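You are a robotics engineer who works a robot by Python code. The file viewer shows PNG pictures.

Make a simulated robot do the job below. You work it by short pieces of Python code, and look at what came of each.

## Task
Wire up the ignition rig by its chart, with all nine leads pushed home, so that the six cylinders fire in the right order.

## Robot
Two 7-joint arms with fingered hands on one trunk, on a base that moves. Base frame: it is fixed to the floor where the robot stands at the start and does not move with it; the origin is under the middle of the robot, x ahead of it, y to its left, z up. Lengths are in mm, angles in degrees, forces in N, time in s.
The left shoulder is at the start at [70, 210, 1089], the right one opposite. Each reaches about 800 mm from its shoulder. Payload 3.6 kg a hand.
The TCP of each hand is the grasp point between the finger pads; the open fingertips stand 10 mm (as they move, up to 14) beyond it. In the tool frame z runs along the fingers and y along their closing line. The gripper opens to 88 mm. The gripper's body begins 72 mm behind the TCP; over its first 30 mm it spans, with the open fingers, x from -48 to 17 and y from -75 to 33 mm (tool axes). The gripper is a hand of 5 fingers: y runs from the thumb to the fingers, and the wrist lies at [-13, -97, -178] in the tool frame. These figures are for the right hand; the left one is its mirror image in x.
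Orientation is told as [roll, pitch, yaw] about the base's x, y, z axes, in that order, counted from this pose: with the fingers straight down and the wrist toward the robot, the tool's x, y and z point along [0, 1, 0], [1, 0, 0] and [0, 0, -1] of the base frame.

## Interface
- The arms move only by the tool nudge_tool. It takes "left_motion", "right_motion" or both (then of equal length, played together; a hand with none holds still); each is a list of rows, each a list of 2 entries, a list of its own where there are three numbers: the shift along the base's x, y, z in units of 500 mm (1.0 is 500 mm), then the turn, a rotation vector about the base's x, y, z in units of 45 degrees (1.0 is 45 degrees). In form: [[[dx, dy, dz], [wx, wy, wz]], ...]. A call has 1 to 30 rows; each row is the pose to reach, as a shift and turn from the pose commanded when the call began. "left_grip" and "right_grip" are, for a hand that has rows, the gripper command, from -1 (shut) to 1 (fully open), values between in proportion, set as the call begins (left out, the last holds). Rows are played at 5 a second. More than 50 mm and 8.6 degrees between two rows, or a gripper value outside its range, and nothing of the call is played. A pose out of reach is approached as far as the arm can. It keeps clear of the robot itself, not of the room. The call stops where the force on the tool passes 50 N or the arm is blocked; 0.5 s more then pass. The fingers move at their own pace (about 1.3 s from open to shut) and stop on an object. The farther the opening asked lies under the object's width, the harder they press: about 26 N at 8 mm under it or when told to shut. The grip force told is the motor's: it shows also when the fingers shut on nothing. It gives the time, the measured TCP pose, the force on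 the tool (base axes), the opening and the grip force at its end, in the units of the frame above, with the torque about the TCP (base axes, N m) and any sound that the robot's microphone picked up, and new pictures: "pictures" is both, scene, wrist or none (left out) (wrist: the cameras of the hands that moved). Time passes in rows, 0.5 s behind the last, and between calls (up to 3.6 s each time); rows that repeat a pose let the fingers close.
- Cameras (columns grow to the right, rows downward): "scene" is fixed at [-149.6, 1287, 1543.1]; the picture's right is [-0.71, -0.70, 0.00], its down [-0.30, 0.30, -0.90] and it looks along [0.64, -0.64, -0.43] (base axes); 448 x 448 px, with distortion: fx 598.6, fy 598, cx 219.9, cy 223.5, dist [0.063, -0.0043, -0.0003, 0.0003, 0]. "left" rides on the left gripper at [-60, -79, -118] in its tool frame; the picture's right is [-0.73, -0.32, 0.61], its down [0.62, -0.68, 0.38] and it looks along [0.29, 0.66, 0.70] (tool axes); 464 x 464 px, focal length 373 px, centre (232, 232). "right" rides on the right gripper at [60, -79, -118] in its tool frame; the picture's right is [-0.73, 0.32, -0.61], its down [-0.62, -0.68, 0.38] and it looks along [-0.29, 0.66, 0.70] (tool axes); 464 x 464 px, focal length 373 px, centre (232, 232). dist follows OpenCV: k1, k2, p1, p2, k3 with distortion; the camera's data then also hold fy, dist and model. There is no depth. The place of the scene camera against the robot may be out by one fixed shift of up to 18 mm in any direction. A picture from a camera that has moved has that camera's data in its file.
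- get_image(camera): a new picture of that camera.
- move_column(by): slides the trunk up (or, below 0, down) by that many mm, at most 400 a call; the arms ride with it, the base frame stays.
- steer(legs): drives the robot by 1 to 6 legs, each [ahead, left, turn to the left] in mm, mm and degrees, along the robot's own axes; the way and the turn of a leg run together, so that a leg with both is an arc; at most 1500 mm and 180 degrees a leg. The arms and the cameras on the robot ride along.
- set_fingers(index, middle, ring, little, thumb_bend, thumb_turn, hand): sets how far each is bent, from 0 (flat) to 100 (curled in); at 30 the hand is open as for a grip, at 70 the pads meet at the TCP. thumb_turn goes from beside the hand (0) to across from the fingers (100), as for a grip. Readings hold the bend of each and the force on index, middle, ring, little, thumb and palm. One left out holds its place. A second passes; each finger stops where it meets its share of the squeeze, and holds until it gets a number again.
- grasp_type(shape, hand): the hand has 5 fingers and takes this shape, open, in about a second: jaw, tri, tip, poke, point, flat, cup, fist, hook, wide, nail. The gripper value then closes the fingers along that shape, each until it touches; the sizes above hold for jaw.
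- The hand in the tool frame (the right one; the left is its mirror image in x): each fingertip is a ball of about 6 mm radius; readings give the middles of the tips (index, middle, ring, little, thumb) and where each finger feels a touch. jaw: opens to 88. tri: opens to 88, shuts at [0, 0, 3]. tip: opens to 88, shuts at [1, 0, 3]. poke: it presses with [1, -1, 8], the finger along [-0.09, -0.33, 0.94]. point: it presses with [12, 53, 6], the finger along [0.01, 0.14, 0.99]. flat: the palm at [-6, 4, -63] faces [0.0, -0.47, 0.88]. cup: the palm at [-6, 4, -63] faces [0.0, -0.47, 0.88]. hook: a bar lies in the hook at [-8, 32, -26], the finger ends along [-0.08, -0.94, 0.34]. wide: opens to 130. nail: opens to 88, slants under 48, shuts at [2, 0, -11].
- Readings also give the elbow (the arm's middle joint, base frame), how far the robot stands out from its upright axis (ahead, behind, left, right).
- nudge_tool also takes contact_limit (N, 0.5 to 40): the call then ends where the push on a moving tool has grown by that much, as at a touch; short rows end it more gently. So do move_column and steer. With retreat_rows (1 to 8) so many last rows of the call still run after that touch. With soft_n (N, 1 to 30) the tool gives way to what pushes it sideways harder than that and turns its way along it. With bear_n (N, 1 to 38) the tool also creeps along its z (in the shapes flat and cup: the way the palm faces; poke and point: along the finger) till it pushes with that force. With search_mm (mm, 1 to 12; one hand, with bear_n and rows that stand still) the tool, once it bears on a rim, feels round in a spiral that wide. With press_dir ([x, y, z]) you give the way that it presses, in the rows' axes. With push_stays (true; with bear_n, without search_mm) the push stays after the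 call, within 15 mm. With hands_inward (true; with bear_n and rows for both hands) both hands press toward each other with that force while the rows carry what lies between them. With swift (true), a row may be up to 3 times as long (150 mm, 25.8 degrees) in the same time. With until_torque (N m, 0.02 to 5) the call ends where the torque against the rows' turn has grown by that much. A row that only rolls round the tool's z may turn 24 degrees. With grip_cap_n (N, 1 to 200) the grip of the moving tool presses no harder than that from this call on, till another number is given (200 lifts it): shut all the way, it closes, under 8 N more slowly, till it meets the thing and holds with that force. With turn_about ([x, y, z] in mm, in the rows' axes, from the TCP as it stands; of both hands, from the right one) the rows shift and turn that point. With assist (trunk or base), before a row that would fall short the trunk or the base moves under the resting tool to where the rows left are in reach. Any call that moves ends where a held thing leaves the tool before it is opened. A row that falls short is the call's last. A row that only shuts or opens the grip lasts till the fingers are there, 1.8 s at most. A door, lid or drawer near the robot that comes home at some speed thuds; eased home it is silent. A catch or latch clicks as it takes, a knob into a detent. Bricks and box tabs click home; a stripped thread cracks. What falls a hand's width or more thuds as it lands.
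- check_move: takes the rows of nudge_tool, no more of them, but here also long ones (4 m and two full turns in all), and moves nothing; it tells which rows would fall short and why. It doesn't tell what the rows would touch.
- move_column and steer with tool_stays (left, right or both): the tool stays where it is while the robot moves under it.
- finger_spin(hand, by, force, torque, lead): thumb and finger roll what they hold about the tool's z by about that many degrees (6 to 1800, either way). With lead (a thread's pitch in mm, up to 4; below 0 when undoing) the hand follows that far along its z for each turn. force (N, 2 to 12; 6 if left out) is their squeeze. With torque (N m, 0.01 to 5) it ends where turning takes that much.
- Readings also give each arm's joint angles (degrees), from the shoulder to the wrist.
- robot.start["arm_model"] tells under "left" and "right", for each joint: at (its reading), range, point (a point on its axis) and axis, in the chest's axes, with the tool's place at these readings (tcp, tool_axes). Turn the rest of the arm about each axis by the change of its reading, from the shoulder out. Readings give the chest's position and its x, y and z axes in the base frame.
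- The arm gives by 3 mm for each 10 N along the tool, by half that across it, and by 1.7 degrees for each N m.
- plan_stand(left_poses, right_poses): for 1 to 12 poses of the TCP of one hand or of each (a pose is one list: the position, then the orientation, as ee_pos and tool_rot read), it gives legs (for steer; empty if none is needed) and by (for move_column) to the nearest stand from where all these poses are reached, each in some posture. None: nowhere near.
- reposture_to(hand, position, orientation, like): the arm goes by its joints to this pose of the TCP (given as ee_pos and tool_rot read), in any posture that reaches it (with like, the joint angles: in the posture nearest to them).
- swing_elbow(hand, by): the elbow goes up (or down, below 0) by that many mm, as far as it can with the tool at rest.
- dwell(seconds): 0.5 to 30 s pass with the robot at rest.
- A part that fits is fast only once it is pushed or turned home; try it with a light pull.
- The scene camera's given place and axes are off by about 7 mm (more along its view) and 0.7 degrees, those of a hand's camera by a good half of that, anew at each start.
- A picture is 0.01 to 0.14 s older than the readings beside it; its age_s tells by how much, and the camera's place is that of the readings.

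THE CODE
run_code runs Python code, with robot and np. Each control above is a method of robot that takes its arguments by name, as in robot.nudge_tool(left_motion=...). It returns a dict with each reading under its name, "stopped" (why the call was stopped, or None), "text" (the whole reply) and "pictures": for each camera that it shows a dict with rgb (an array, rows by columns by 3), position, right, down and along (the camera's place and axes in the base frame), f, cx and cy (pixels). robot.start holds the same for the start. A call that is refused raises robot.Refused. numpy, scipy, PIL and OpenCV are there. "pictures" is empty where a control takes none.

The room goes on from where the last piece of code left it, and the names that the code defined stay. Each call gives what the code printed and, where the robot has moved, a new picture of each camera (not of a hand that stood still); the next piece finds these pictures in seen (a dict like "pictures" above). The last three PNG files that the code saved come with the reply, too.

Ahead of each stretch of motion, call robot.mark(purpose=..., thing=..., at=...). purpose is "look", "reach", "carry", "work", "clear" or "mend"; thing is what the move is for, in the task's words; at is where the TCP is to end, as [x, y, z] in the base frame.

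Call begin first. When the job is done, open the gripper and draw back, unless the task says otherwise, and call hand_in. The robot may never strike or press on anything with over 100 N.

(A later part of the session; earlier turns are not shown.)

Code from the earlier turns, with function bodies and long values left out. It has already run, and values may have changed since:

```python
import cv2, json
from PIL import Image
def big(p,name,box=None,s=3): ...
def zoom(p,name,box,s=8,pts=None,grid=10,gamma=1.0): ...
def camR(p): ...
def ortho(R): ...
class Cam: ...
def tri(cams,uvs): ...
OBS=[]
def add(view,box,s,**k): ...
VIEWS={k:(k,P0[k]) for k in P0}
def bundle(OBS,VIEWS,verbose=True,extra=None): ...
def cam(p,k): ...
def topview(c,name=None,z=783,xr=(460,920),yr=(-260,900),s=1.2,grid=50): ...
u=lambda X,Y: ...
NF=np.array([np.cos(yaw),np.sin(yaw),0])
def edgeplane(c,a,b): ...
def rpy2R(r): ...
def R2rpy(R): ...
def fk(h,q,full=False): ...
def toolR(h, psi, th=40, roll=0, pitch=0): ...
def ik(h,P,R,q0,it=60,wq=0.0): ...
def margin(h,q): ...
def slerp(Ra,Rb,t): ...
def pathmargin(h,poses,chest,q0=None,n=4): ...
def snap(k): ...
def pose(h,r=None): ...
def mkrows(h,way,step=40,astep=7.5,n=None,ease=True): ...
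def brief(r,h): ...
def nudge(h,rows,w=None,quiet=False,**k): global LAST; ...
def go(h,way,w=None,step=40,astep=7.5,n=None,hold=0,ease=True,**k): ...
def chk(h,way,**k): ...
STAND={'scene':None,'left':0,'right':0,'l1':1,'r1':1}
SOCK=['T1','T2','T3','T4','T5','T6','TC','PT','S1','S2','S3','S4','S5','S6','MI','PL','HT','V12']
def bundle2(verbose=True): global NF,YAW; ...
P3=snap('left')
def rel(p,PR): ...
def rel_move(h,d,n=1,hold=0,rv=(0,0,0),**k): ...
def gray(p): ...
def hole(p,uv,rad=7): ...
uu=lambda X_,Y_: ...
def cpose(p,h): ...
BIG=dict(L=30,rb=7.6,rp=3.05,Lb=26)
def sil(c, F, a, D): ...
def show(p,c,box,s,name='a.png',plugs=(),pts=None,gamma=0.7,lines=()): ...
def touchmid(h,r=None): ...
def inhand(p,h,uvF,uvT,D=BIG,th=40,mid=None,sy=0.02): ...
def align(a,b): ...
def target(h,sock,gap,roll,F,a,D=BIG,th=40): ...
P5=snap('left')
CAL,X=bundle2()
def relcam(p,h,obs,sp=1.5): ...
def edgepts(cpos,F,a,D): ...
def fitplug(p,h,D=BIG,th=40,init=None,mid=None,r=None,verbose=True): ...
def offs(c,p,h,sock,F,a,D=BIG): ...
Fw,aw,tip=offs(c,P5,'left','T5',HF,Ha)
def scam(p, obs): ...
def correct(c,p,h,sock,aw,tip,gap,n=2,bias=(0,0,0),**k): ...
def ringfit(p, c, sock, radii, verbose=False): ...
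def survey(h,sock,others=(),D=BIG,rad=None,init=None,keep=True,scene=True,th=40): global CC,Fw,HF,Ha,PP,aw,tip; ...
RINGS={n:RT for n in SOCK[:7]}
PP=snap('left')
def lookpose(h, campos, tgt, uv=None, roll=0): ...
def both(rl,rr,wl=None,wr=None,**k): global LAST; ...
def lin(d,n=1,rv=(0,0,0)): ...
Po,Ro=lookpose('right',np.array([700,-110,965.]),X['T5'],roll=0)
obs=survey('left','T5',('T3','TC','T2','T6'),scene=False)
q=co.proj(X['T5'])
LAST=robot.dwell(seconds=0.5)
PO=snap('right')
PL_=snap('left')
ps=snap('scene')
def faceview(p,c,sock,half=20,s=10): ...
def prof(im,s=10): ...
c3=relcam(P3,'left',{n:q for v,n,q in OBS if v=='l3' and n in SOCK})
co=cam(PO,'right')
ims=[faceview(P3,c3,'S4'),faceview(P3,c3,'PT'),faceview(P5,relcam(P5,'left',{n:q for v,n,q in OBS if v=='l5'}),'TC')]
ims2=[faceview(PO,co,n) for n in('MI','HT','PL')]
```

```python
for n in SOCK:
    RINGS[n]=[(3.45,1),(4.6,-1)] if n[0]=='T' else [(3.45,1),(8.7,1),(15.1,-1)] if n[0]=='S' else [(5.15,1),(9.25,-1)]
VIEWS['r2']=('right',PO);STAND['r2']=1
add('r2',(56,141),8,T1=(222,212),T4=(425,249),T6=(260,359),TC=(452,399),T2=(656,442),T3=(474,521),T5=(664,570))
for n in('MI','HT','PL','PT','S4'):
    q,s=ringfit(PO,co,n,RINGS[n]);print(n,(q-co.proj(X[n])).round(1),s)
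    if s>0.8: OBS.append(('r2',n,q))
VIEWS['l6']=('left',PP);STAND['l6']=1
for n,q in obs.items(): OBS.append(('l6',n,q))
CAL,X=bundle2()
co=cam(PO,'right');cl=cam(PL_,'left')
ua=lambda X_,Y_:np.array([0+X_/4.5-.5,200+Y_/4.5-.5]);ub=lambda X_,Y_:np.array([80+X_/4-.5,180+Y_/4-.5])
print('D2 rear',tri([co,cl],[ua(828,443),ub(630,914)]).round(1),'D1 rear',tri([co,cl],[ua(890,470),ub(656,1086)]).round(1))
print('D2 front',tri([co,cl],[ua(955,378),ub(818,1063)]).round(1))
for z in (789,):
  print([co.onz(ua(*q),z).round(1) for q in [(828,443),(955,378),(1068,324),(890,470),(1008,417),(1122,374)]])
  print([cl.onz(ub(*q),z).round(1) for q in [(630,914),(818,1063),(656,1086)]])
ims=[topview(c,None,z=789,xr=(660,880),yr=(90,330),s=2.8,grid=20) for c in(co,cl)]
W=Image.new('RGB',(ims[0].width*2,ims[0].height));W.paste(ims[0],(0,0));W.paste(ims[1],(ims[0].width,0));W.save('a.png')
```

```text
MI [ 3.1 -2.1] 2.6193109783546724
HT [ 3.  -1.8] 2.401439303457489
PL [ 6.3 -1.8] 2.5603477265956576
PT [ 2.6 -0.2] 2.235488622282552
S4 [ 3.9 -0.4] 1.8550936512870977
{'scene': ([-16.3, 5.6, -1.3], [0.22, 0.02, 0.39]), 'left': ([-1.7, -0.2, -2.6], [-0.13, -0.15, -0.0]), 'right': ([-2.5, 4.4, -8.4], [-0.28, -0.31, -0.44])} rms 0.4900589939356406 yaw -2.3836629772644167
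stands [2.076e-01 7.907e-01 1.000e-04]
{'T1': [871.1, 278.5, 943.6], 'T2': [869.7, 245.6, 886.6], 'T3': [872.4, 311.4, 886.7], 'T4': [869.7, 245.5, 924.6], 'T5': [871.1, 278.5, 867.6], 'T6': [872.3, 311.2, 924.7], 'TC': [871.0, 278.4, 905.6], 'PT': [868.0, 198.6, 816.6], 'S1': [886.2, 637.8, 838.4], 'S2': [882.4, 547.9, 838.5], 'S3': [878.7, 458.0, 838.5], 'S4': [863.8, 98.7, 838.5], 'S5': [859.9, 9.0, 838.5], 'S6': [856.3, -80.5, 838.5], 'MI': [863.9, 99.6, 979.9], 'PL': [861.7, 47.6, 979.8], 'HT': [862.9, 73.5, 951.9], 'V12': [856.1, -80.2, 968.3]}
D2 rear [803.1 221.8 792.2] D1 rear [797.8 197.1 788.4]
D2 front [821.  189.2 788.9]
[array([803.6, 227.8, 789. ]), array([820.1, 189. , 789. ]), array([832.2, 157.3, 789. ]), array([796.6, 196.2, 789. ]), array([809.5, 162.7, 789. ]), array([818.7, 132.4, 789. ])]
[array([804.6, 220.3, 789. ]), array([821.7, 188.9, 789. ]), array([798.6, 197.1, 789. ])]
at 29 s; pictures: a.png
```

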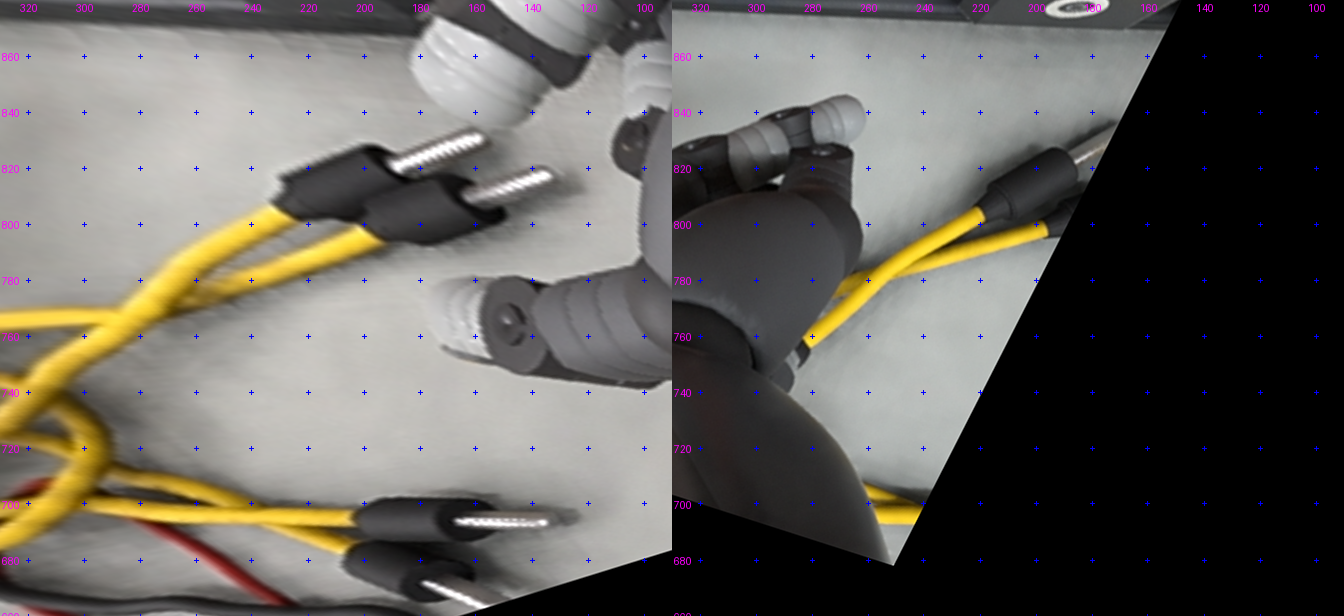

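```python
TH=18
robot.mark(purpose='mend',thing='yellow lead for cylinder 5, pick the fallen plug up again',at=[805,176,794])
LAST=robot.grasp_type(shape='tri',hand='left');print(LAST['left_fingertips'])
def dirs(psi): return np.array([np.cos(np.radians(psi)),np.sin(np.radians(psi)),0]),np.array([-np.sin(np.radians(psi)),np.cos(np.radians(psi)),0])
B=np.array([805.3,176,788.8]);psi=-72;a_,l_=dirs(psi);Rg=toolR('left',psi,TH)
pre=B+a_*22-l_*8+[0,0,42]
r=go('left',[([780,220,865],slerp(pose('left')[1],Rg,0.6)),(pre,Rg)],w=26,step=35)
print(r['left_fingertips'])
PP=snap('left');c=cam(PP,'left');P_,R_=cpose(PP,'left')
show(PP,c,(100,130,400,430),4.5,pts=[P_+R_@np.array(t) for t in r['left_fingertips']],plugs=[(B+a_*13,a_,BIG)])
PO=snap('right');zoom(PO,'b.png',(20,100,300,380),s=4.5,gamma=.7)
```

```text
[[-6.3, 46.4, 2.9], [8.0, 42.9, 3.2], [21.3, -5.9, -47.3], [31.2, -6.8, -51.9], [1.3, -48.0, 1.4]]
stop: None | t 32.4 pos [803.3, 150.8, 830.2] rot [-17.9, -0.1, 18.0] F [0.0, -0.1, -0.4] T [-0.02, 0.03, 0.0] w 25.5 gf 0.0
  J [39.0, 52.6, -46.3, 90.8, 43.5, -52.7, 56.8] tips [-7.9, 18.8, 3.4] [0.5, -20.1, 2.5] ff [0.0, 0.0, 0.0, 0.0, 0.0, 0.0]
  > left joints allow a turn about the tool's z of: [90.0, -110.0]
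[[-7.9, 18.8, 3.4], [7.0, 19.0, 2.3], [21.3, -5.9, -47.3], [31.2, -6.8, -51.9], [0.5, -20.1, 2.5]]
at 32 s; pictures: scene, left, a.png, b.png
```

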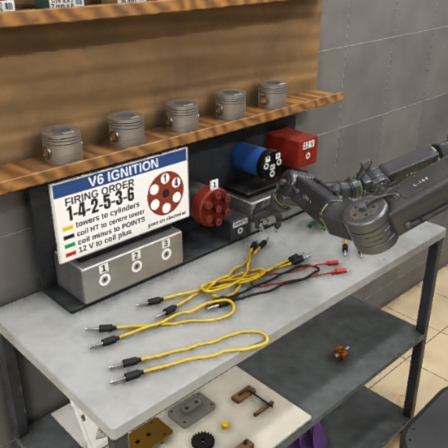

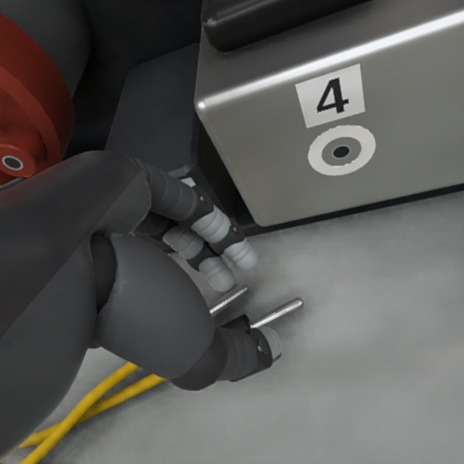

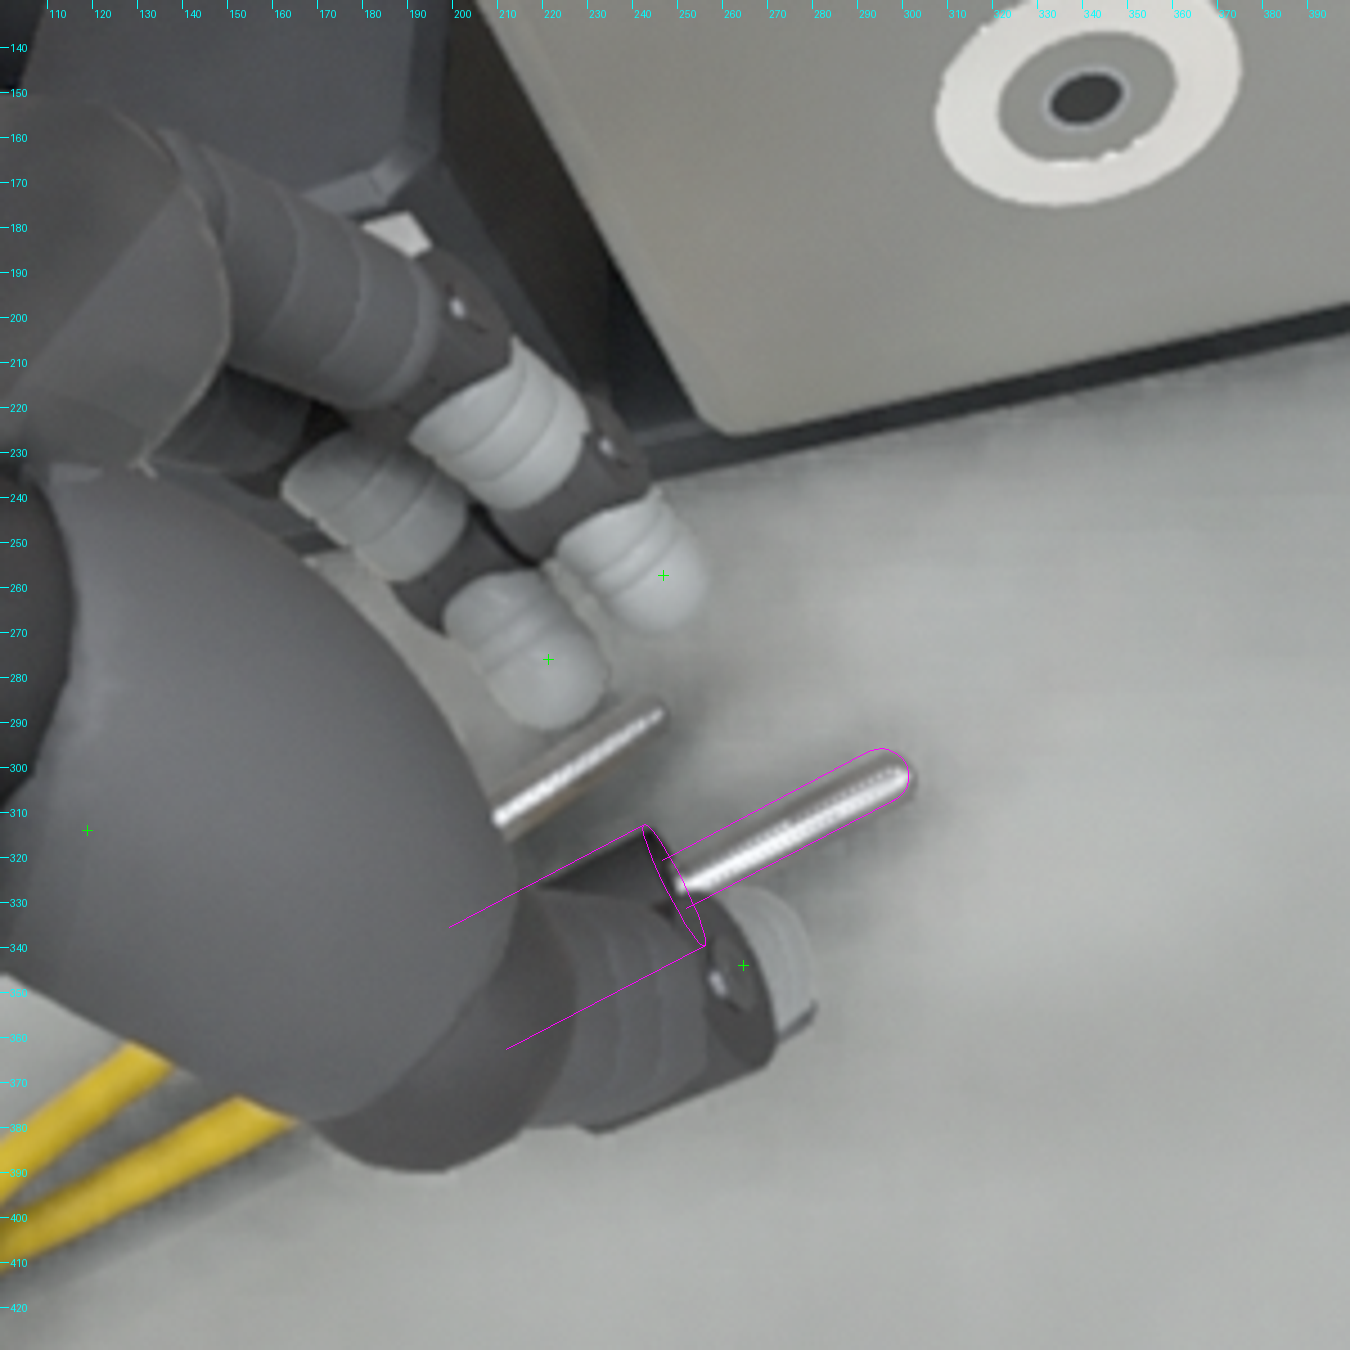

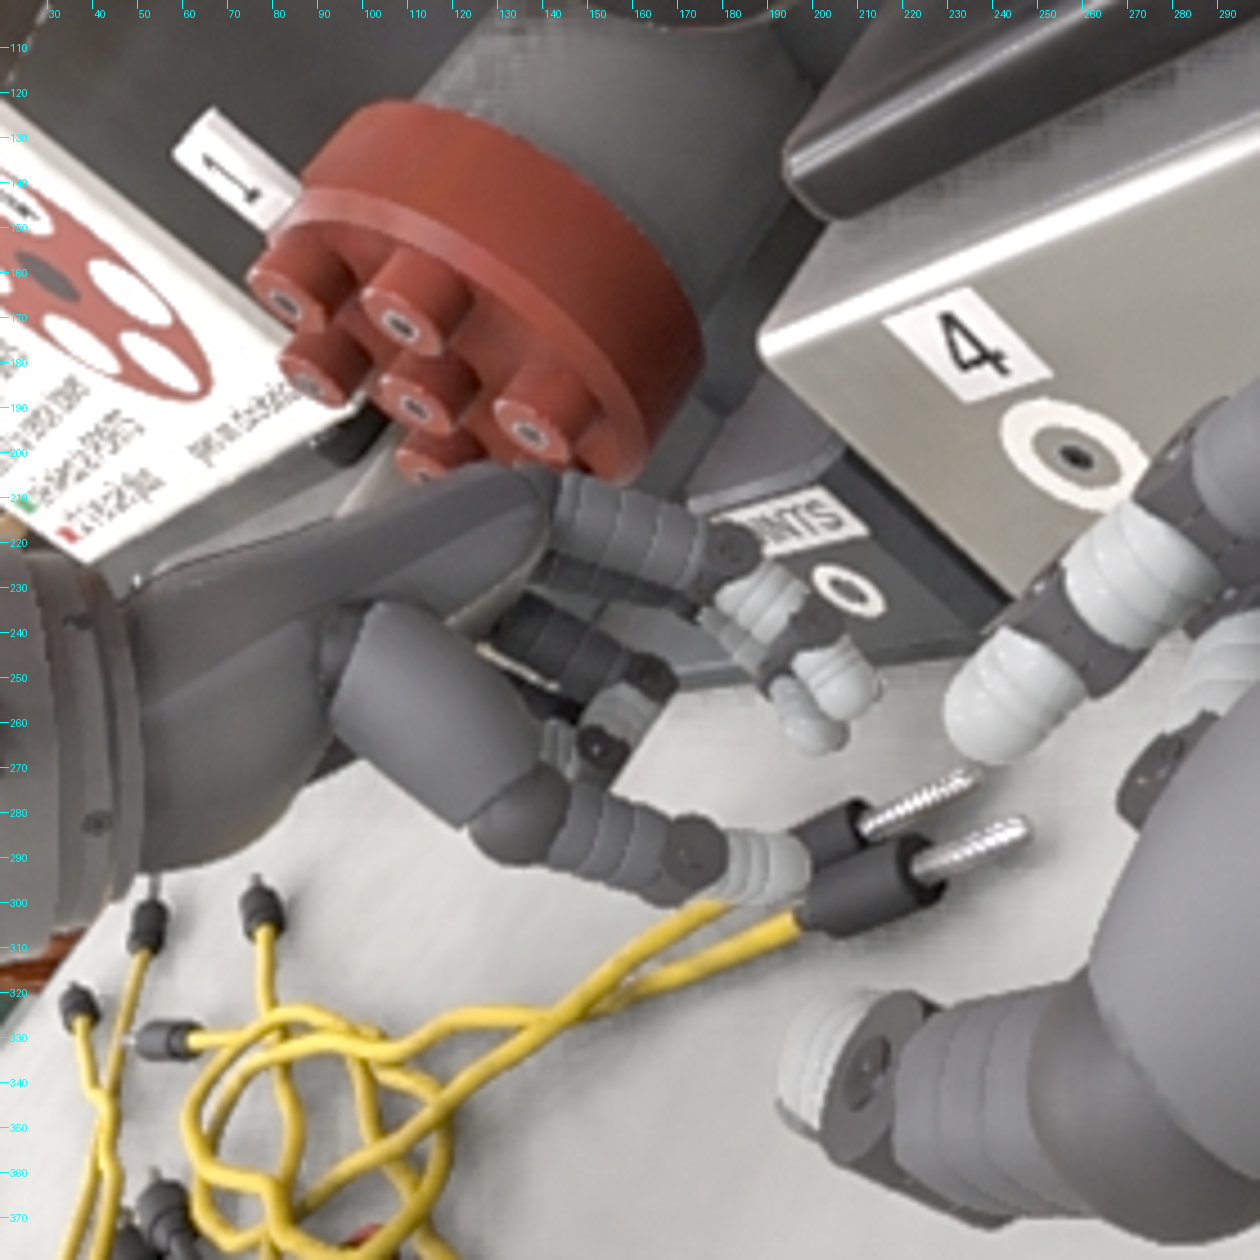

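```python
Z=np.array([0,0,1.]);Bz=B*[1,1,0]
r=go('left',[(Bz+a_*26-l_*7+Z*805,Rg),(Bz+a_*26-l_*7+Z*794.5,Rg),(Bz+a_*19-l_*2+Z*793.5,Rg),(Bz-a_*1-l_*2+Z*793.3,Rg)],step=5,contact_limit=4)
PP=snap('left');c=cam(PP,'left');P_,R_=cpose(PP,'left');print(P_)
show(PP,c,(150,200,350,400),6,plugs=[(B+a_*13,a_,BIG)])
PO=snap('right');zoom(PO,'b.png',(130,230,280,340),s=8,gamma=.7)
```

```text
stop: None | t 35.9 pos [803.6, 176.0, 795.5] rot [-18.0, 0.1, 17.8] F [-0.5, -2.1, 2.3] T [0.07, -0.03, -0.04] w 26.7 gf 0.0
  J [37.5, 52.9, -48.2, 84.2, 46.2, -45.0, 52.7] tips [-7.9, 18.8, 3.4] [0.5, -20.1, 2.5] ff [0.0, 4.6, 0.0, 0.1, 0.0, 0.0]
  > left_touch: [-, [8.4, 27.4, 0.7], -, -, -]
  > left joints allow a turn about the tool's z of: [20.0, -100.0]
[804.57666985 176.03450416 797.83941413]
at 36 s; pictures: scene, left, a.png, b.png
```

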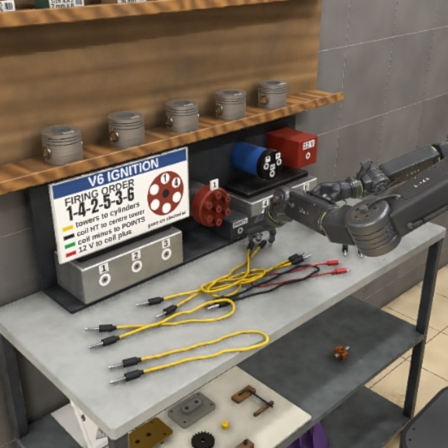

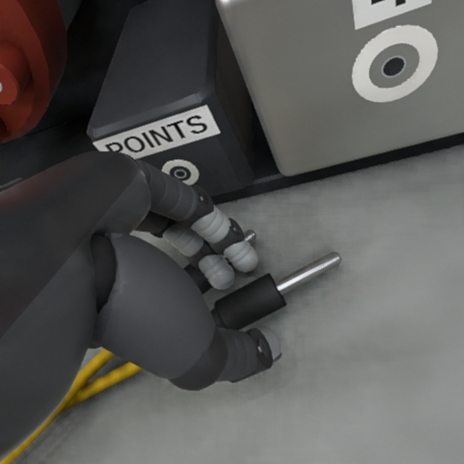

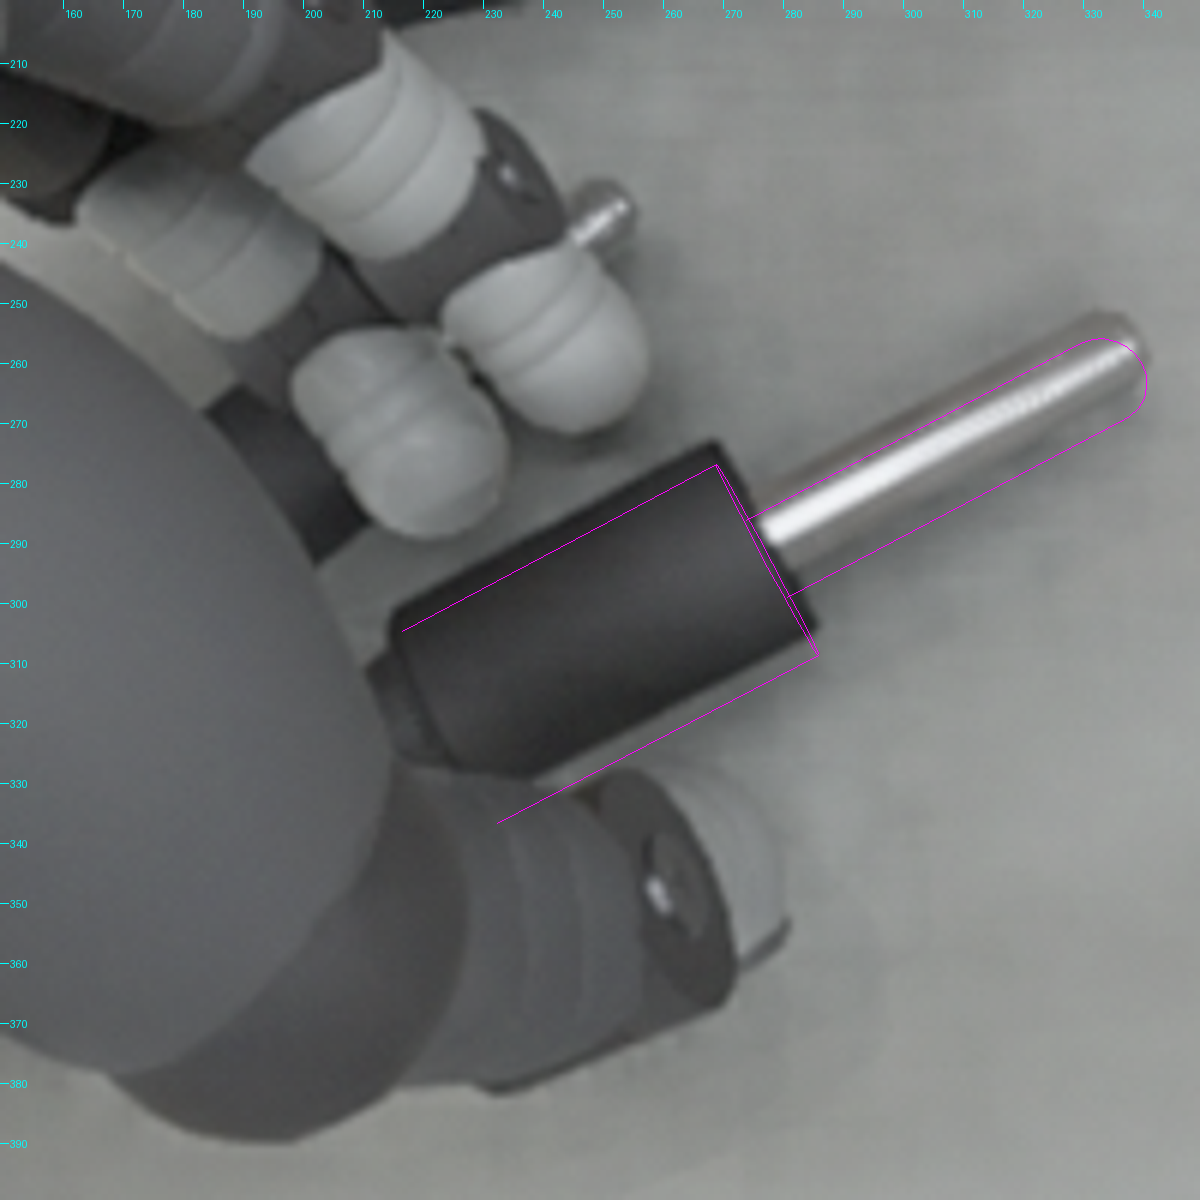

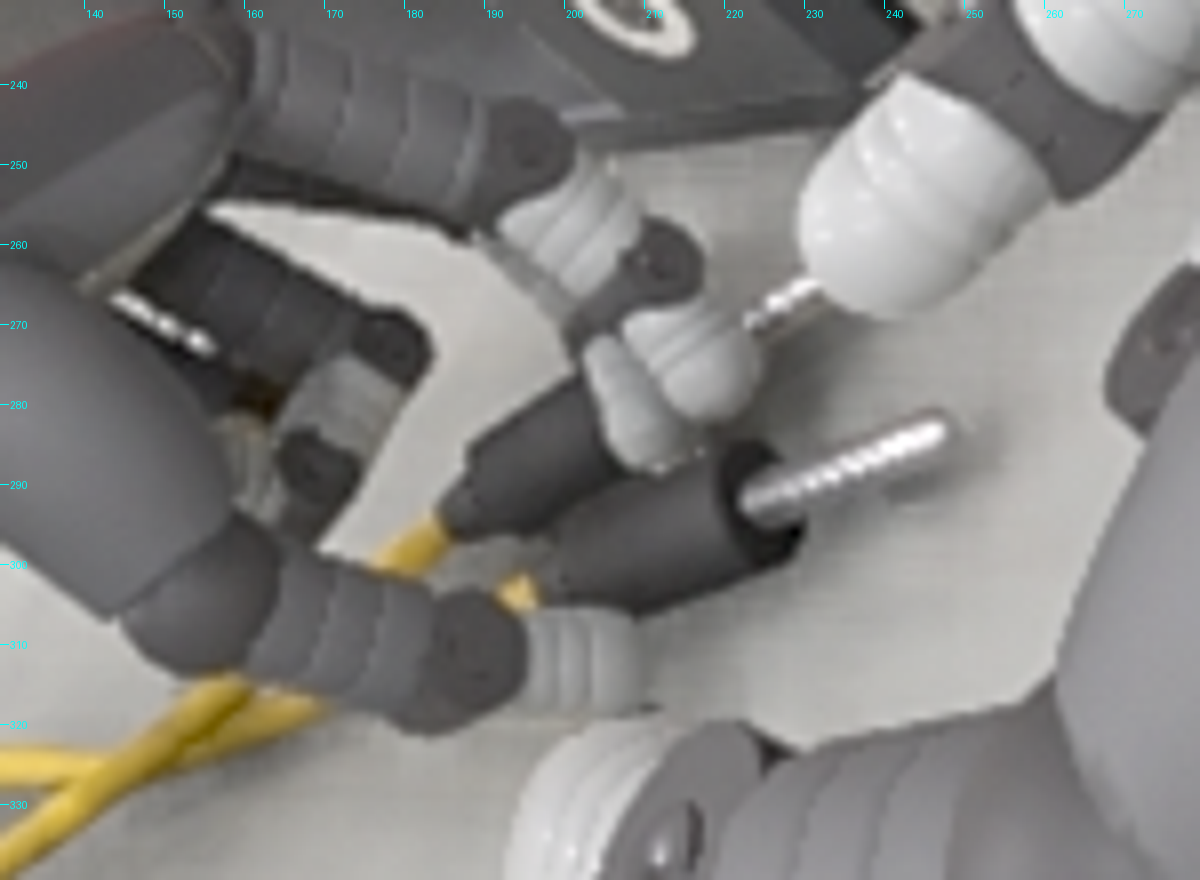

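```python
r=rel_move('left',[0,0,-0.3],n=1,hold=4,w=0,grip_cap_n=12)
P7=snap('left');PO7=snap('right');r7=r
print(r['left_fingertips'])
zoom(P7,'a.png',(150,200,350,400),s=5,gamma=.7);zoom(PO7,'b.png',(130,230,280,340),s=7,gamma=.7)
```

```text
stop: None | t 38.1 pos [803.5, 177.3, 795.5] rot [-18.0, 0.2, 17.9] F [-0.1, 0.3, 0.9] T [0.01, 0.03, -0.03] w 10.0 gf 9.0
  J [37.5, 52.9, -48.2, 84.2, 46.2, -45.1, 52.8] tips [-7.2, 8.4, 2.4] [0.5, -10.7, 2.2] ff [3.6, 3.9, 0.0, 0.0, 6.2, 0.1]
  > left_touch: [[-5.6, 6.0, 4.8], [7.4, 5.8, 3.8], -, -, [0.3, -6.9, 4.0]]
  > left joints allow a turn about the tool's z of: [20.0, -100.0]
[[-7.2, 8.4, 2.4], [6.7, 9.9, 2.9], [21.9, -6.5, -53.0], [29.7, -5.9, -58.2], [0.5, -10.7, 2.2]]
at 38 s; pictures: scene, left, a.png, b.png
```

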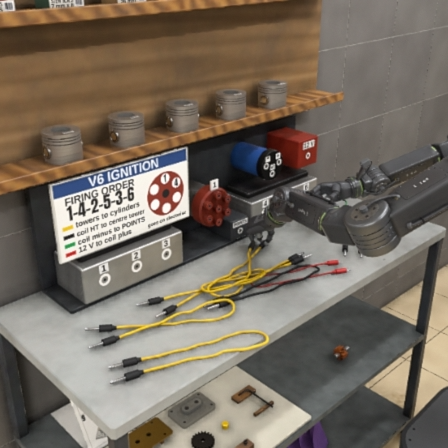

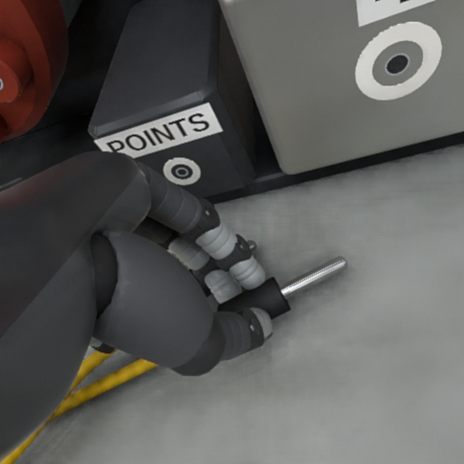

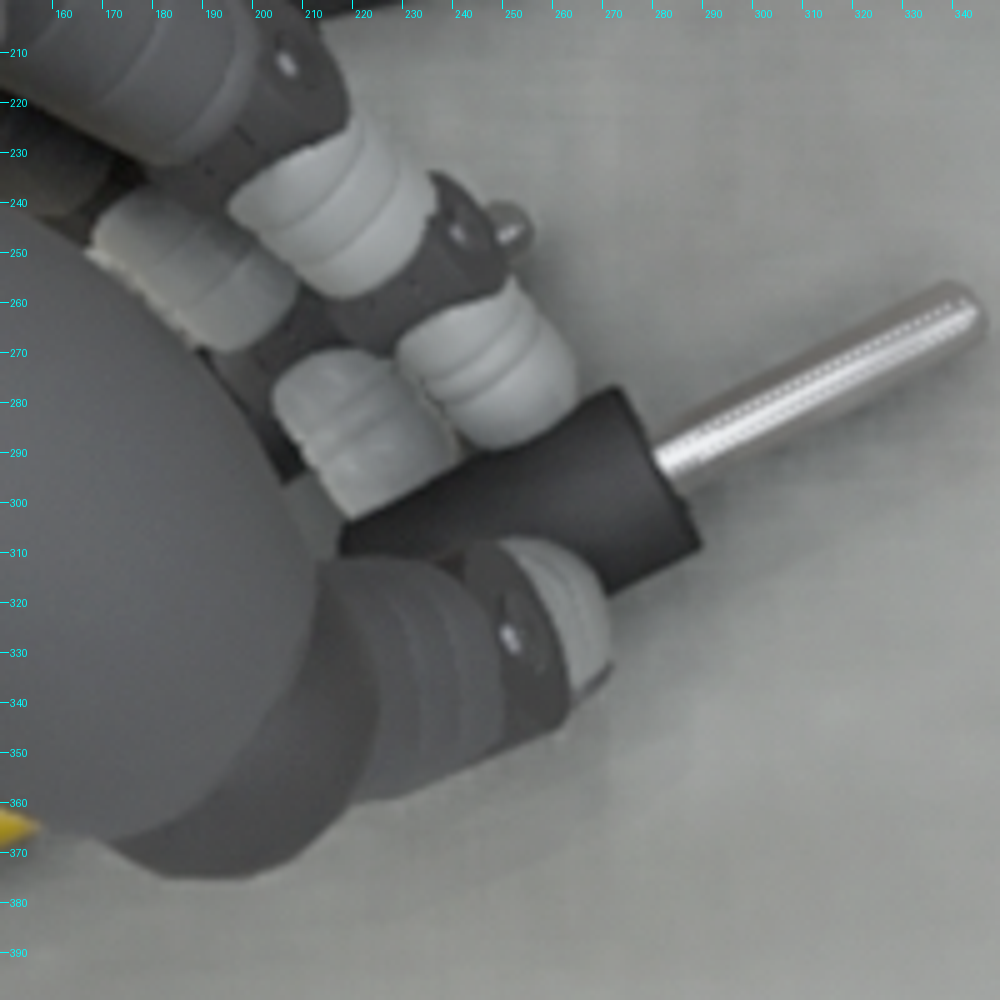

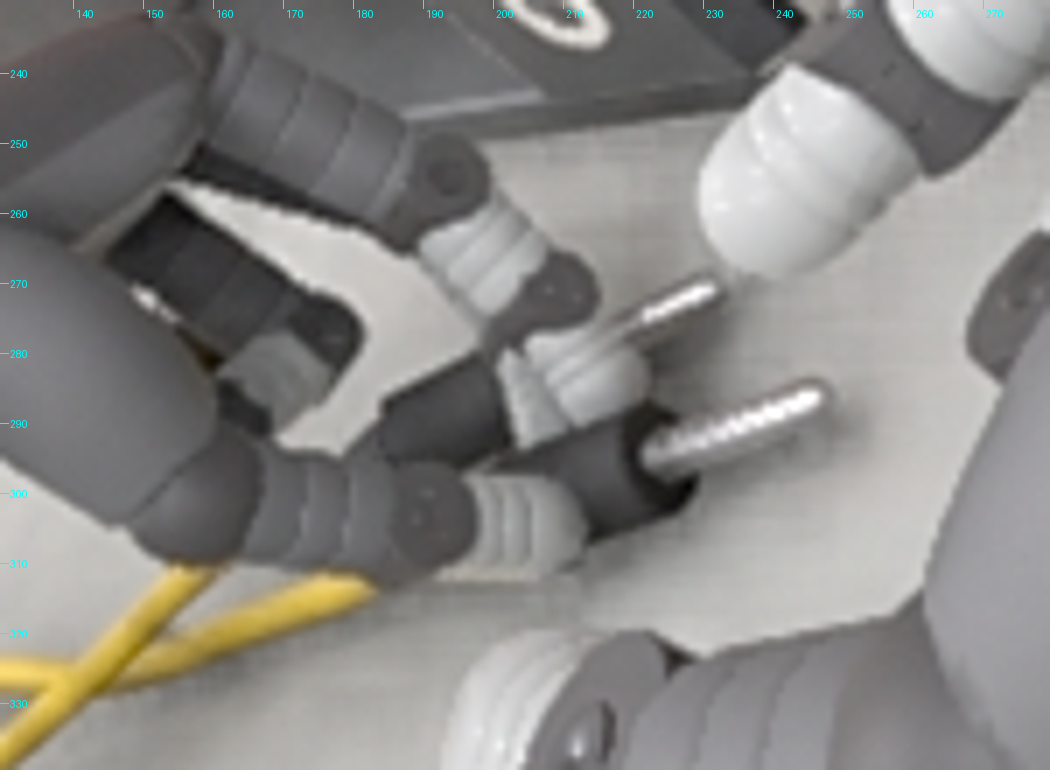

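```python
r=rel_move('left',[0,0,0],n=1,hold=1,w=18,quiet=True)
r=rel_move('left',[0,0,-5.5],n=5,contact_limit=2.5)
r=rel_move('left',[0,0,0.0],n=1,hold=3,w=0,grip_cap_n=12)
P7=snap('left');PO7=snap('right');r7=r
print(r['left_fingertips'],cpose(P7,'left')[0])
zoom(P7,'a.png',(150,200,350,400),s=5,gamma=.7);zoom(PO7,'b.png',(130,230,280,340),s=7,gamma=.7)
```

```text
stop: stopped in row 4 (left hand): the force on the tool changed by as much as was asked; the commanded pose now lies on the row's line, as far along as the tool got | t 41.2 pos [803.5, 177.3, 793.4] rot [-18.0, 0.1, 17.8] F [0.2, -0.3, 1.8] T [0.04, -0.04, -0.02] w 15.3 gf 0.1
  J [37.4, 52.7, -48.3, 83.8, 46.2, -44.9, 52.5] tips [-6.7, 13.5, 2.7] [-0.8, -13.7, 2.0] ff [0.1, 1.2, 0.1, 0.0, 0.1, 0.0]
  > left_touch: [-, [11.0, 25.3, -4.0], -, -, -]
  > left joints allow a turn about the tool's z of: [20.0, -100.0]
  > stopped in row 4 (left hand): the force on the tool changed by as much as was asked; the commanded pose now lies on the row's line, as far along as the tool got
stop: None | t 42.5 pos [804.0, 177.3, 793.8] rot [-18.0, 0.2, 17.8] F [0.7, -1.3, 2.7] T [0.0, -0.02, -0.01] w 8.7 gf 4.8
  J [37.5, 52.8, -48.2, 83.8, 46.4, -44.9, 52.4] tips [-7.7, 10.0, 2.7] [0.2, -11.1, 2.3] ff [3.2, 4.3, 0.0, 0.0, 6.9, 0.0]
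  > left_touch: [[-7.1, 6.7, 5.4], [6.0, 7.9, 3.3], -, -, [0.0, -7.8, 5.4]]
  > left joints allow a turn about the tool's z of: [20.0, -100.0]
[[-7.7, 10.0, 2.7], [6.7, 10.8, 2.7], [21.0, -6.0, -51.1], [30.0, -7.2, -55.8], [0.2, -11.1, 2.3]] [802.93374404 177.29692823 795.72596565]
at 43 s; pictures: scene, a.png, b.png
```

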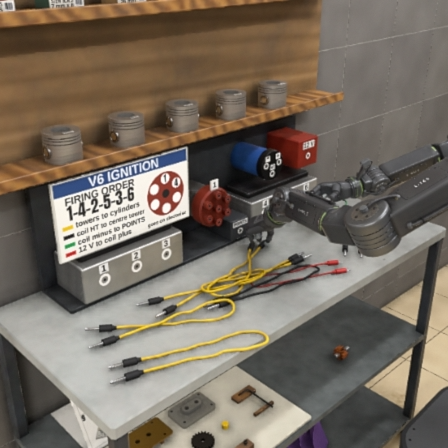

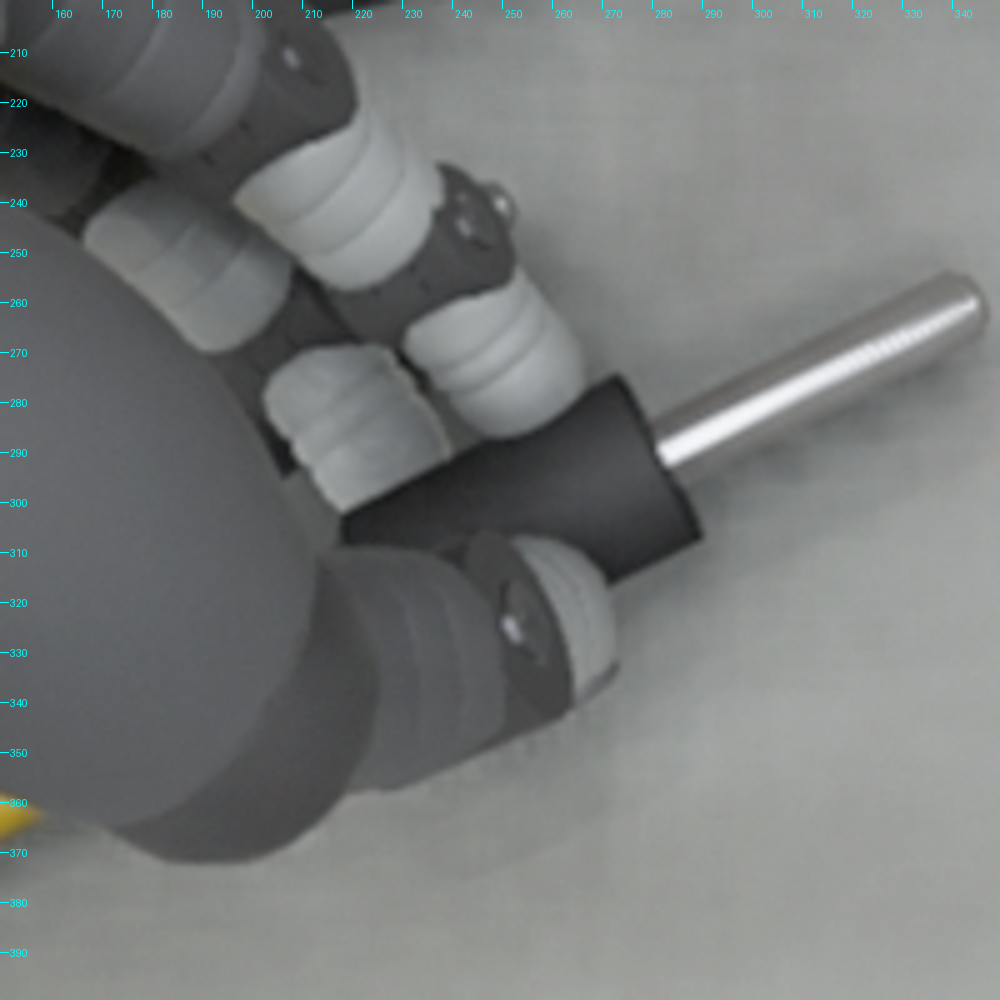

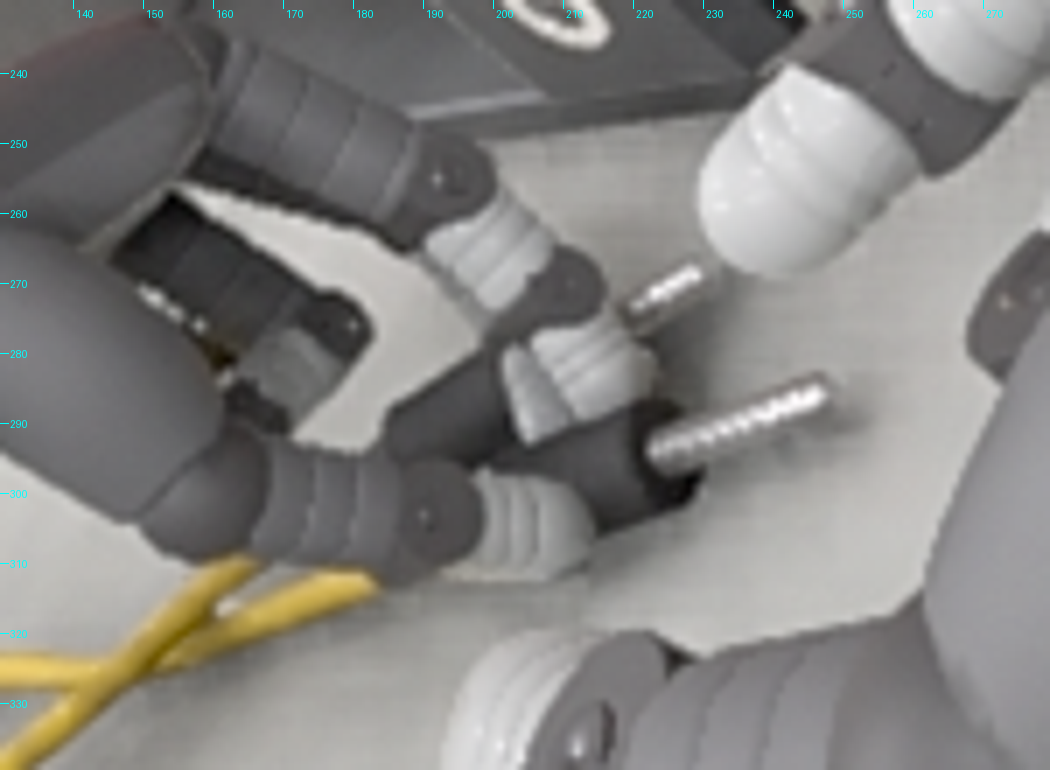

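```python
r=rel_move('left',-l_*15+Z*0.7,n=4)
r=rel_move('left',[0,0,0],n=1,hold=1,w=21,quiet=True)
r=rel_move('left',[0,0,-7],n=7,contact_limit=2.5)
print(cpose(snap('left'),'left')[0])
r=rel_move('left',[0,0,0.0],n=1,hold=3,w=0,grip_cap_n=12)
P7=snap('left');PO7=snap('right');r7=r
print(r['left_fingertips'],cpose(P7,'left')[0])
zoom(P7,'a.png',(150,200,350,400),s=5,gamma=.7);zoom(PO7,'b.png',(130,230,280,340),s=7,gamma=.7)
```

```text
stop: None | t 44.0 pos [792.2, 172.3, 796.5] rot [-18.1, 0.0, 17.9] F [2.5, 0.9, 3.1] T [-0.01, -0.07, 0.0] w 8.7 gf 5.1
  J [35.2, 54.6, -47.6, 88.1, 44.3, -45.4, 55.8] tips [-6.8, 10.1, 4.3] [0.2, -11.1, 2.3] ff [4.9, 3.2, 0.0, 0.1, 2.7, 0.0]
  > left_touch: [[-6.6, 7.1, 6.2], [7.5, 8.3, 4.0], -, -, [0.7, -6.5, 5.2]]
  > left joints allow a turn about the tool's z of: [20.0, -110.0]
stop: stopped in row 4 (left hand): the force on the tool changed by as much as was asked; the commanded pose now lies on the row's line, as far along as the tool got | t 47.8 pos [788.1, 172.9, 793.6] rot [-18.0, 0.1, 17.8] F [0.2, -0.3, 1.1] T [0.04, -0.03, -0.04] w 20.9 gf 0.1
  J [34.9, 54.7, -47.6, 88.3, 44.2, -45.3, 55.8] tips [-8.6, 17.1, 3.8] [0.2, -16.9, 1.9] ff [0.1, 1.3, 0.0, 0.0, 0.0, 0.0]
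  > left_touch: [-, [12.3, 28.9, -3.9], -, -, -]
  > left joints allow a turn about the tool's z of: [20.0, -110.0]
  > stopped in row 4 (left hand): the force on the tool changed by as much as was asked; the commanded pose now lies on the row's line, as far along as the tool got
[789.32856359 172.79845739 794.66769156]
stop: None | t 49.8 pos [787.9, 172.8, 794.1] rot [-18.0, 0.2, 17.8] F [1.1, -0.6, 2.2] T [0.0, -0.04, 0.01] w 10.7 gf 5.1
  J [35.0, 54.7, -47.6, 88.2, 44.4, -45.4, 55.7] tips [-7.7, 10.0, 3.1] [0.7, -12.3, 1.9] ff [3.0, 3.4, 0.0, 0.0, 5.5, 0.1]
  > left_touch: [[-7.0, 6.4, 4.7], [7.6, 7.7, 4.2], -, -, [0.9, -7.3, 5.2]]
  > left joints allow a turn about the tool's z of: [20.0, -110.0]
[[-7.7, 10.0, 3.1], [6.9, 12.3, 3.7], [21.0, -5.1, -54.2], [30.2, -5.4, -58.3], [0.7, -12.3, 1.9]] [789.18928152 172.76380794 794.94982897]
at 50 s; pictures: scene, left, a.png, b.png
```

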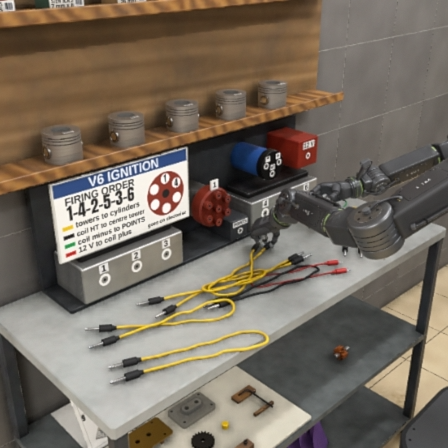

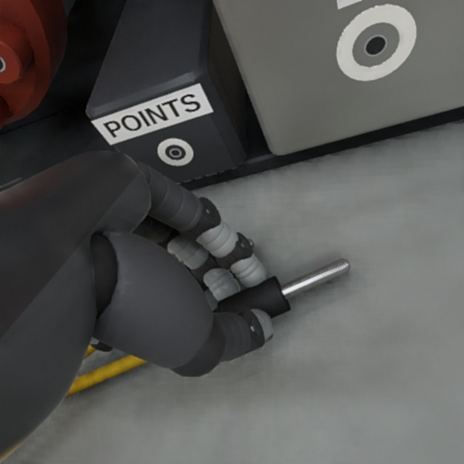

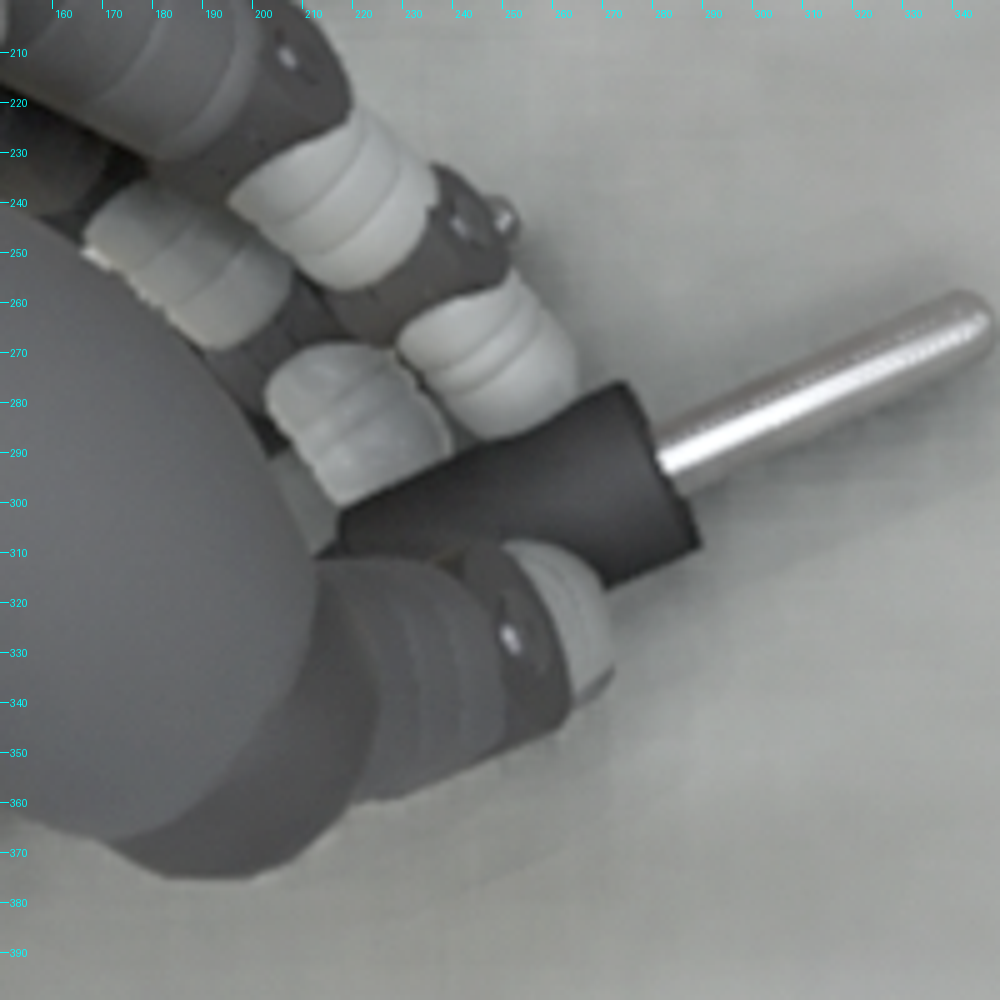

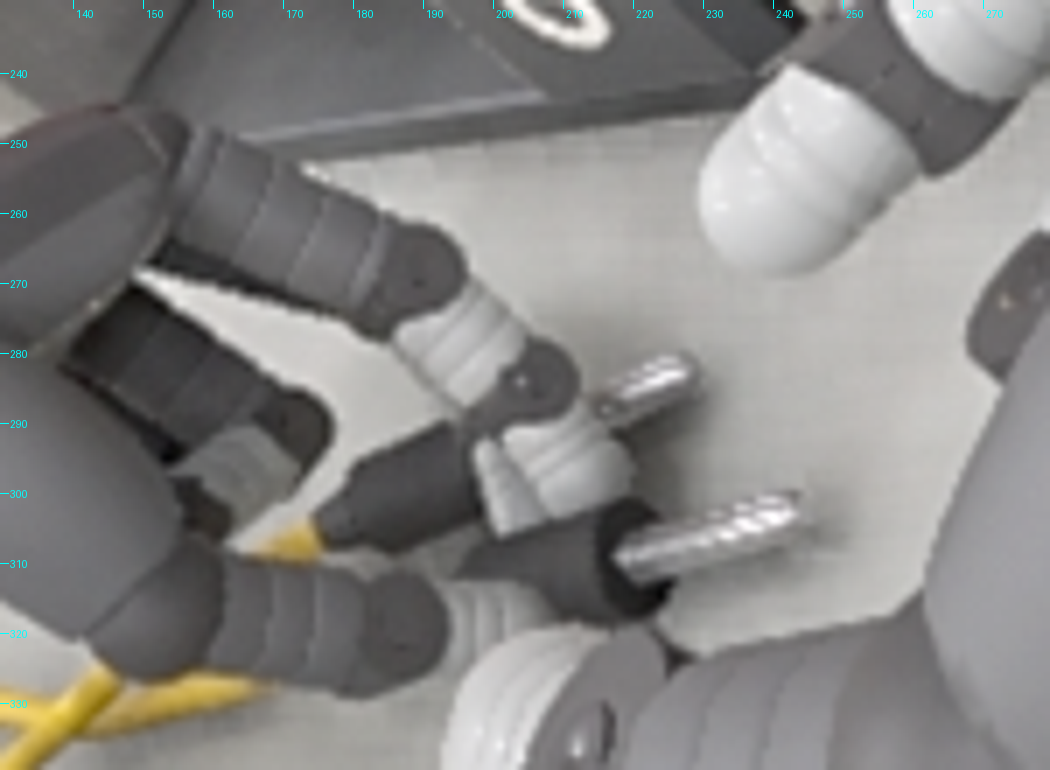

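```python
r=rel_move('left',a_*20+Z*2.0,n=4)
r=rel_move('left',-a_*1.5+[0,0,-9],n=6,contact_limit=3,w=21)
print(cpose(snap('left'),'left')[0])
zoom(snap('left'),'a.png',(150,200,350,400),s=5,gamma=.7);zoom(snap('right'),'b.png',(130,250,300,370),s=6,gamma=.7)
```

```text
stop: None | t 51.2 pos [797.2, 155.2, 794.8] rot [-18.0, 0.2, 17.9] F [-0.4, 0.1, -0.1] T [0.0, -0.01, 0.04] w 11.8 gf 5.4
  J [35.9, 52.0, -47.8, 88.3, 41.7, -47.5, 57.5] tips [-7.1, 9.7, 3.2] [0.5, -11.7, 1.6] ff [1.6, 2.3, 0.0, 0.0, 3.3, 0.0]
  > left_touch: [[-5.5, 5.9, 5.3], [7.5, 6.8, 4.4], -, -, [1.4, -8.2, 5.3]]
  > left joints allow a turn about the tool's z of: [20.0, -110.0]
stop: stopped in row 5 (left hand): the force on the tool changed by as much as was asked; the commanded pose now lies on the row's line, as far along as the tool got | t 52.8 pos [794.9, 154.2, 791.8] rot [-18.0, 0.2, 17.9] F [-0.2, -0.1, 1.7] T [0.01, 0.0, 0.0] w 20.1 gf 0.1
  J [35.7, 51.9, -47.7, 87.8, 41.6, -47.1, 57.3] tips [-8.5, 13.7, 3.1] [1.1, -15.8, 2.3] ff [0.0, 1.1, 0.2, 0.0, 0.0, 0.0]
  > left_touch: [-, [9.8, 14.8, 8.8], -, -, -]
  > left joints allow a turn about the tool's z of: [20.0, -110.0]
  > stopped in row 5 (left hand): the force on the tool changed by as much as was asked; the commanded pose now lies on the row's line, as far along as the tool got
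[795.56696602 154.7681719  793.15231283]
at 53 s; pictures: scene, left, a.png, b.png
```

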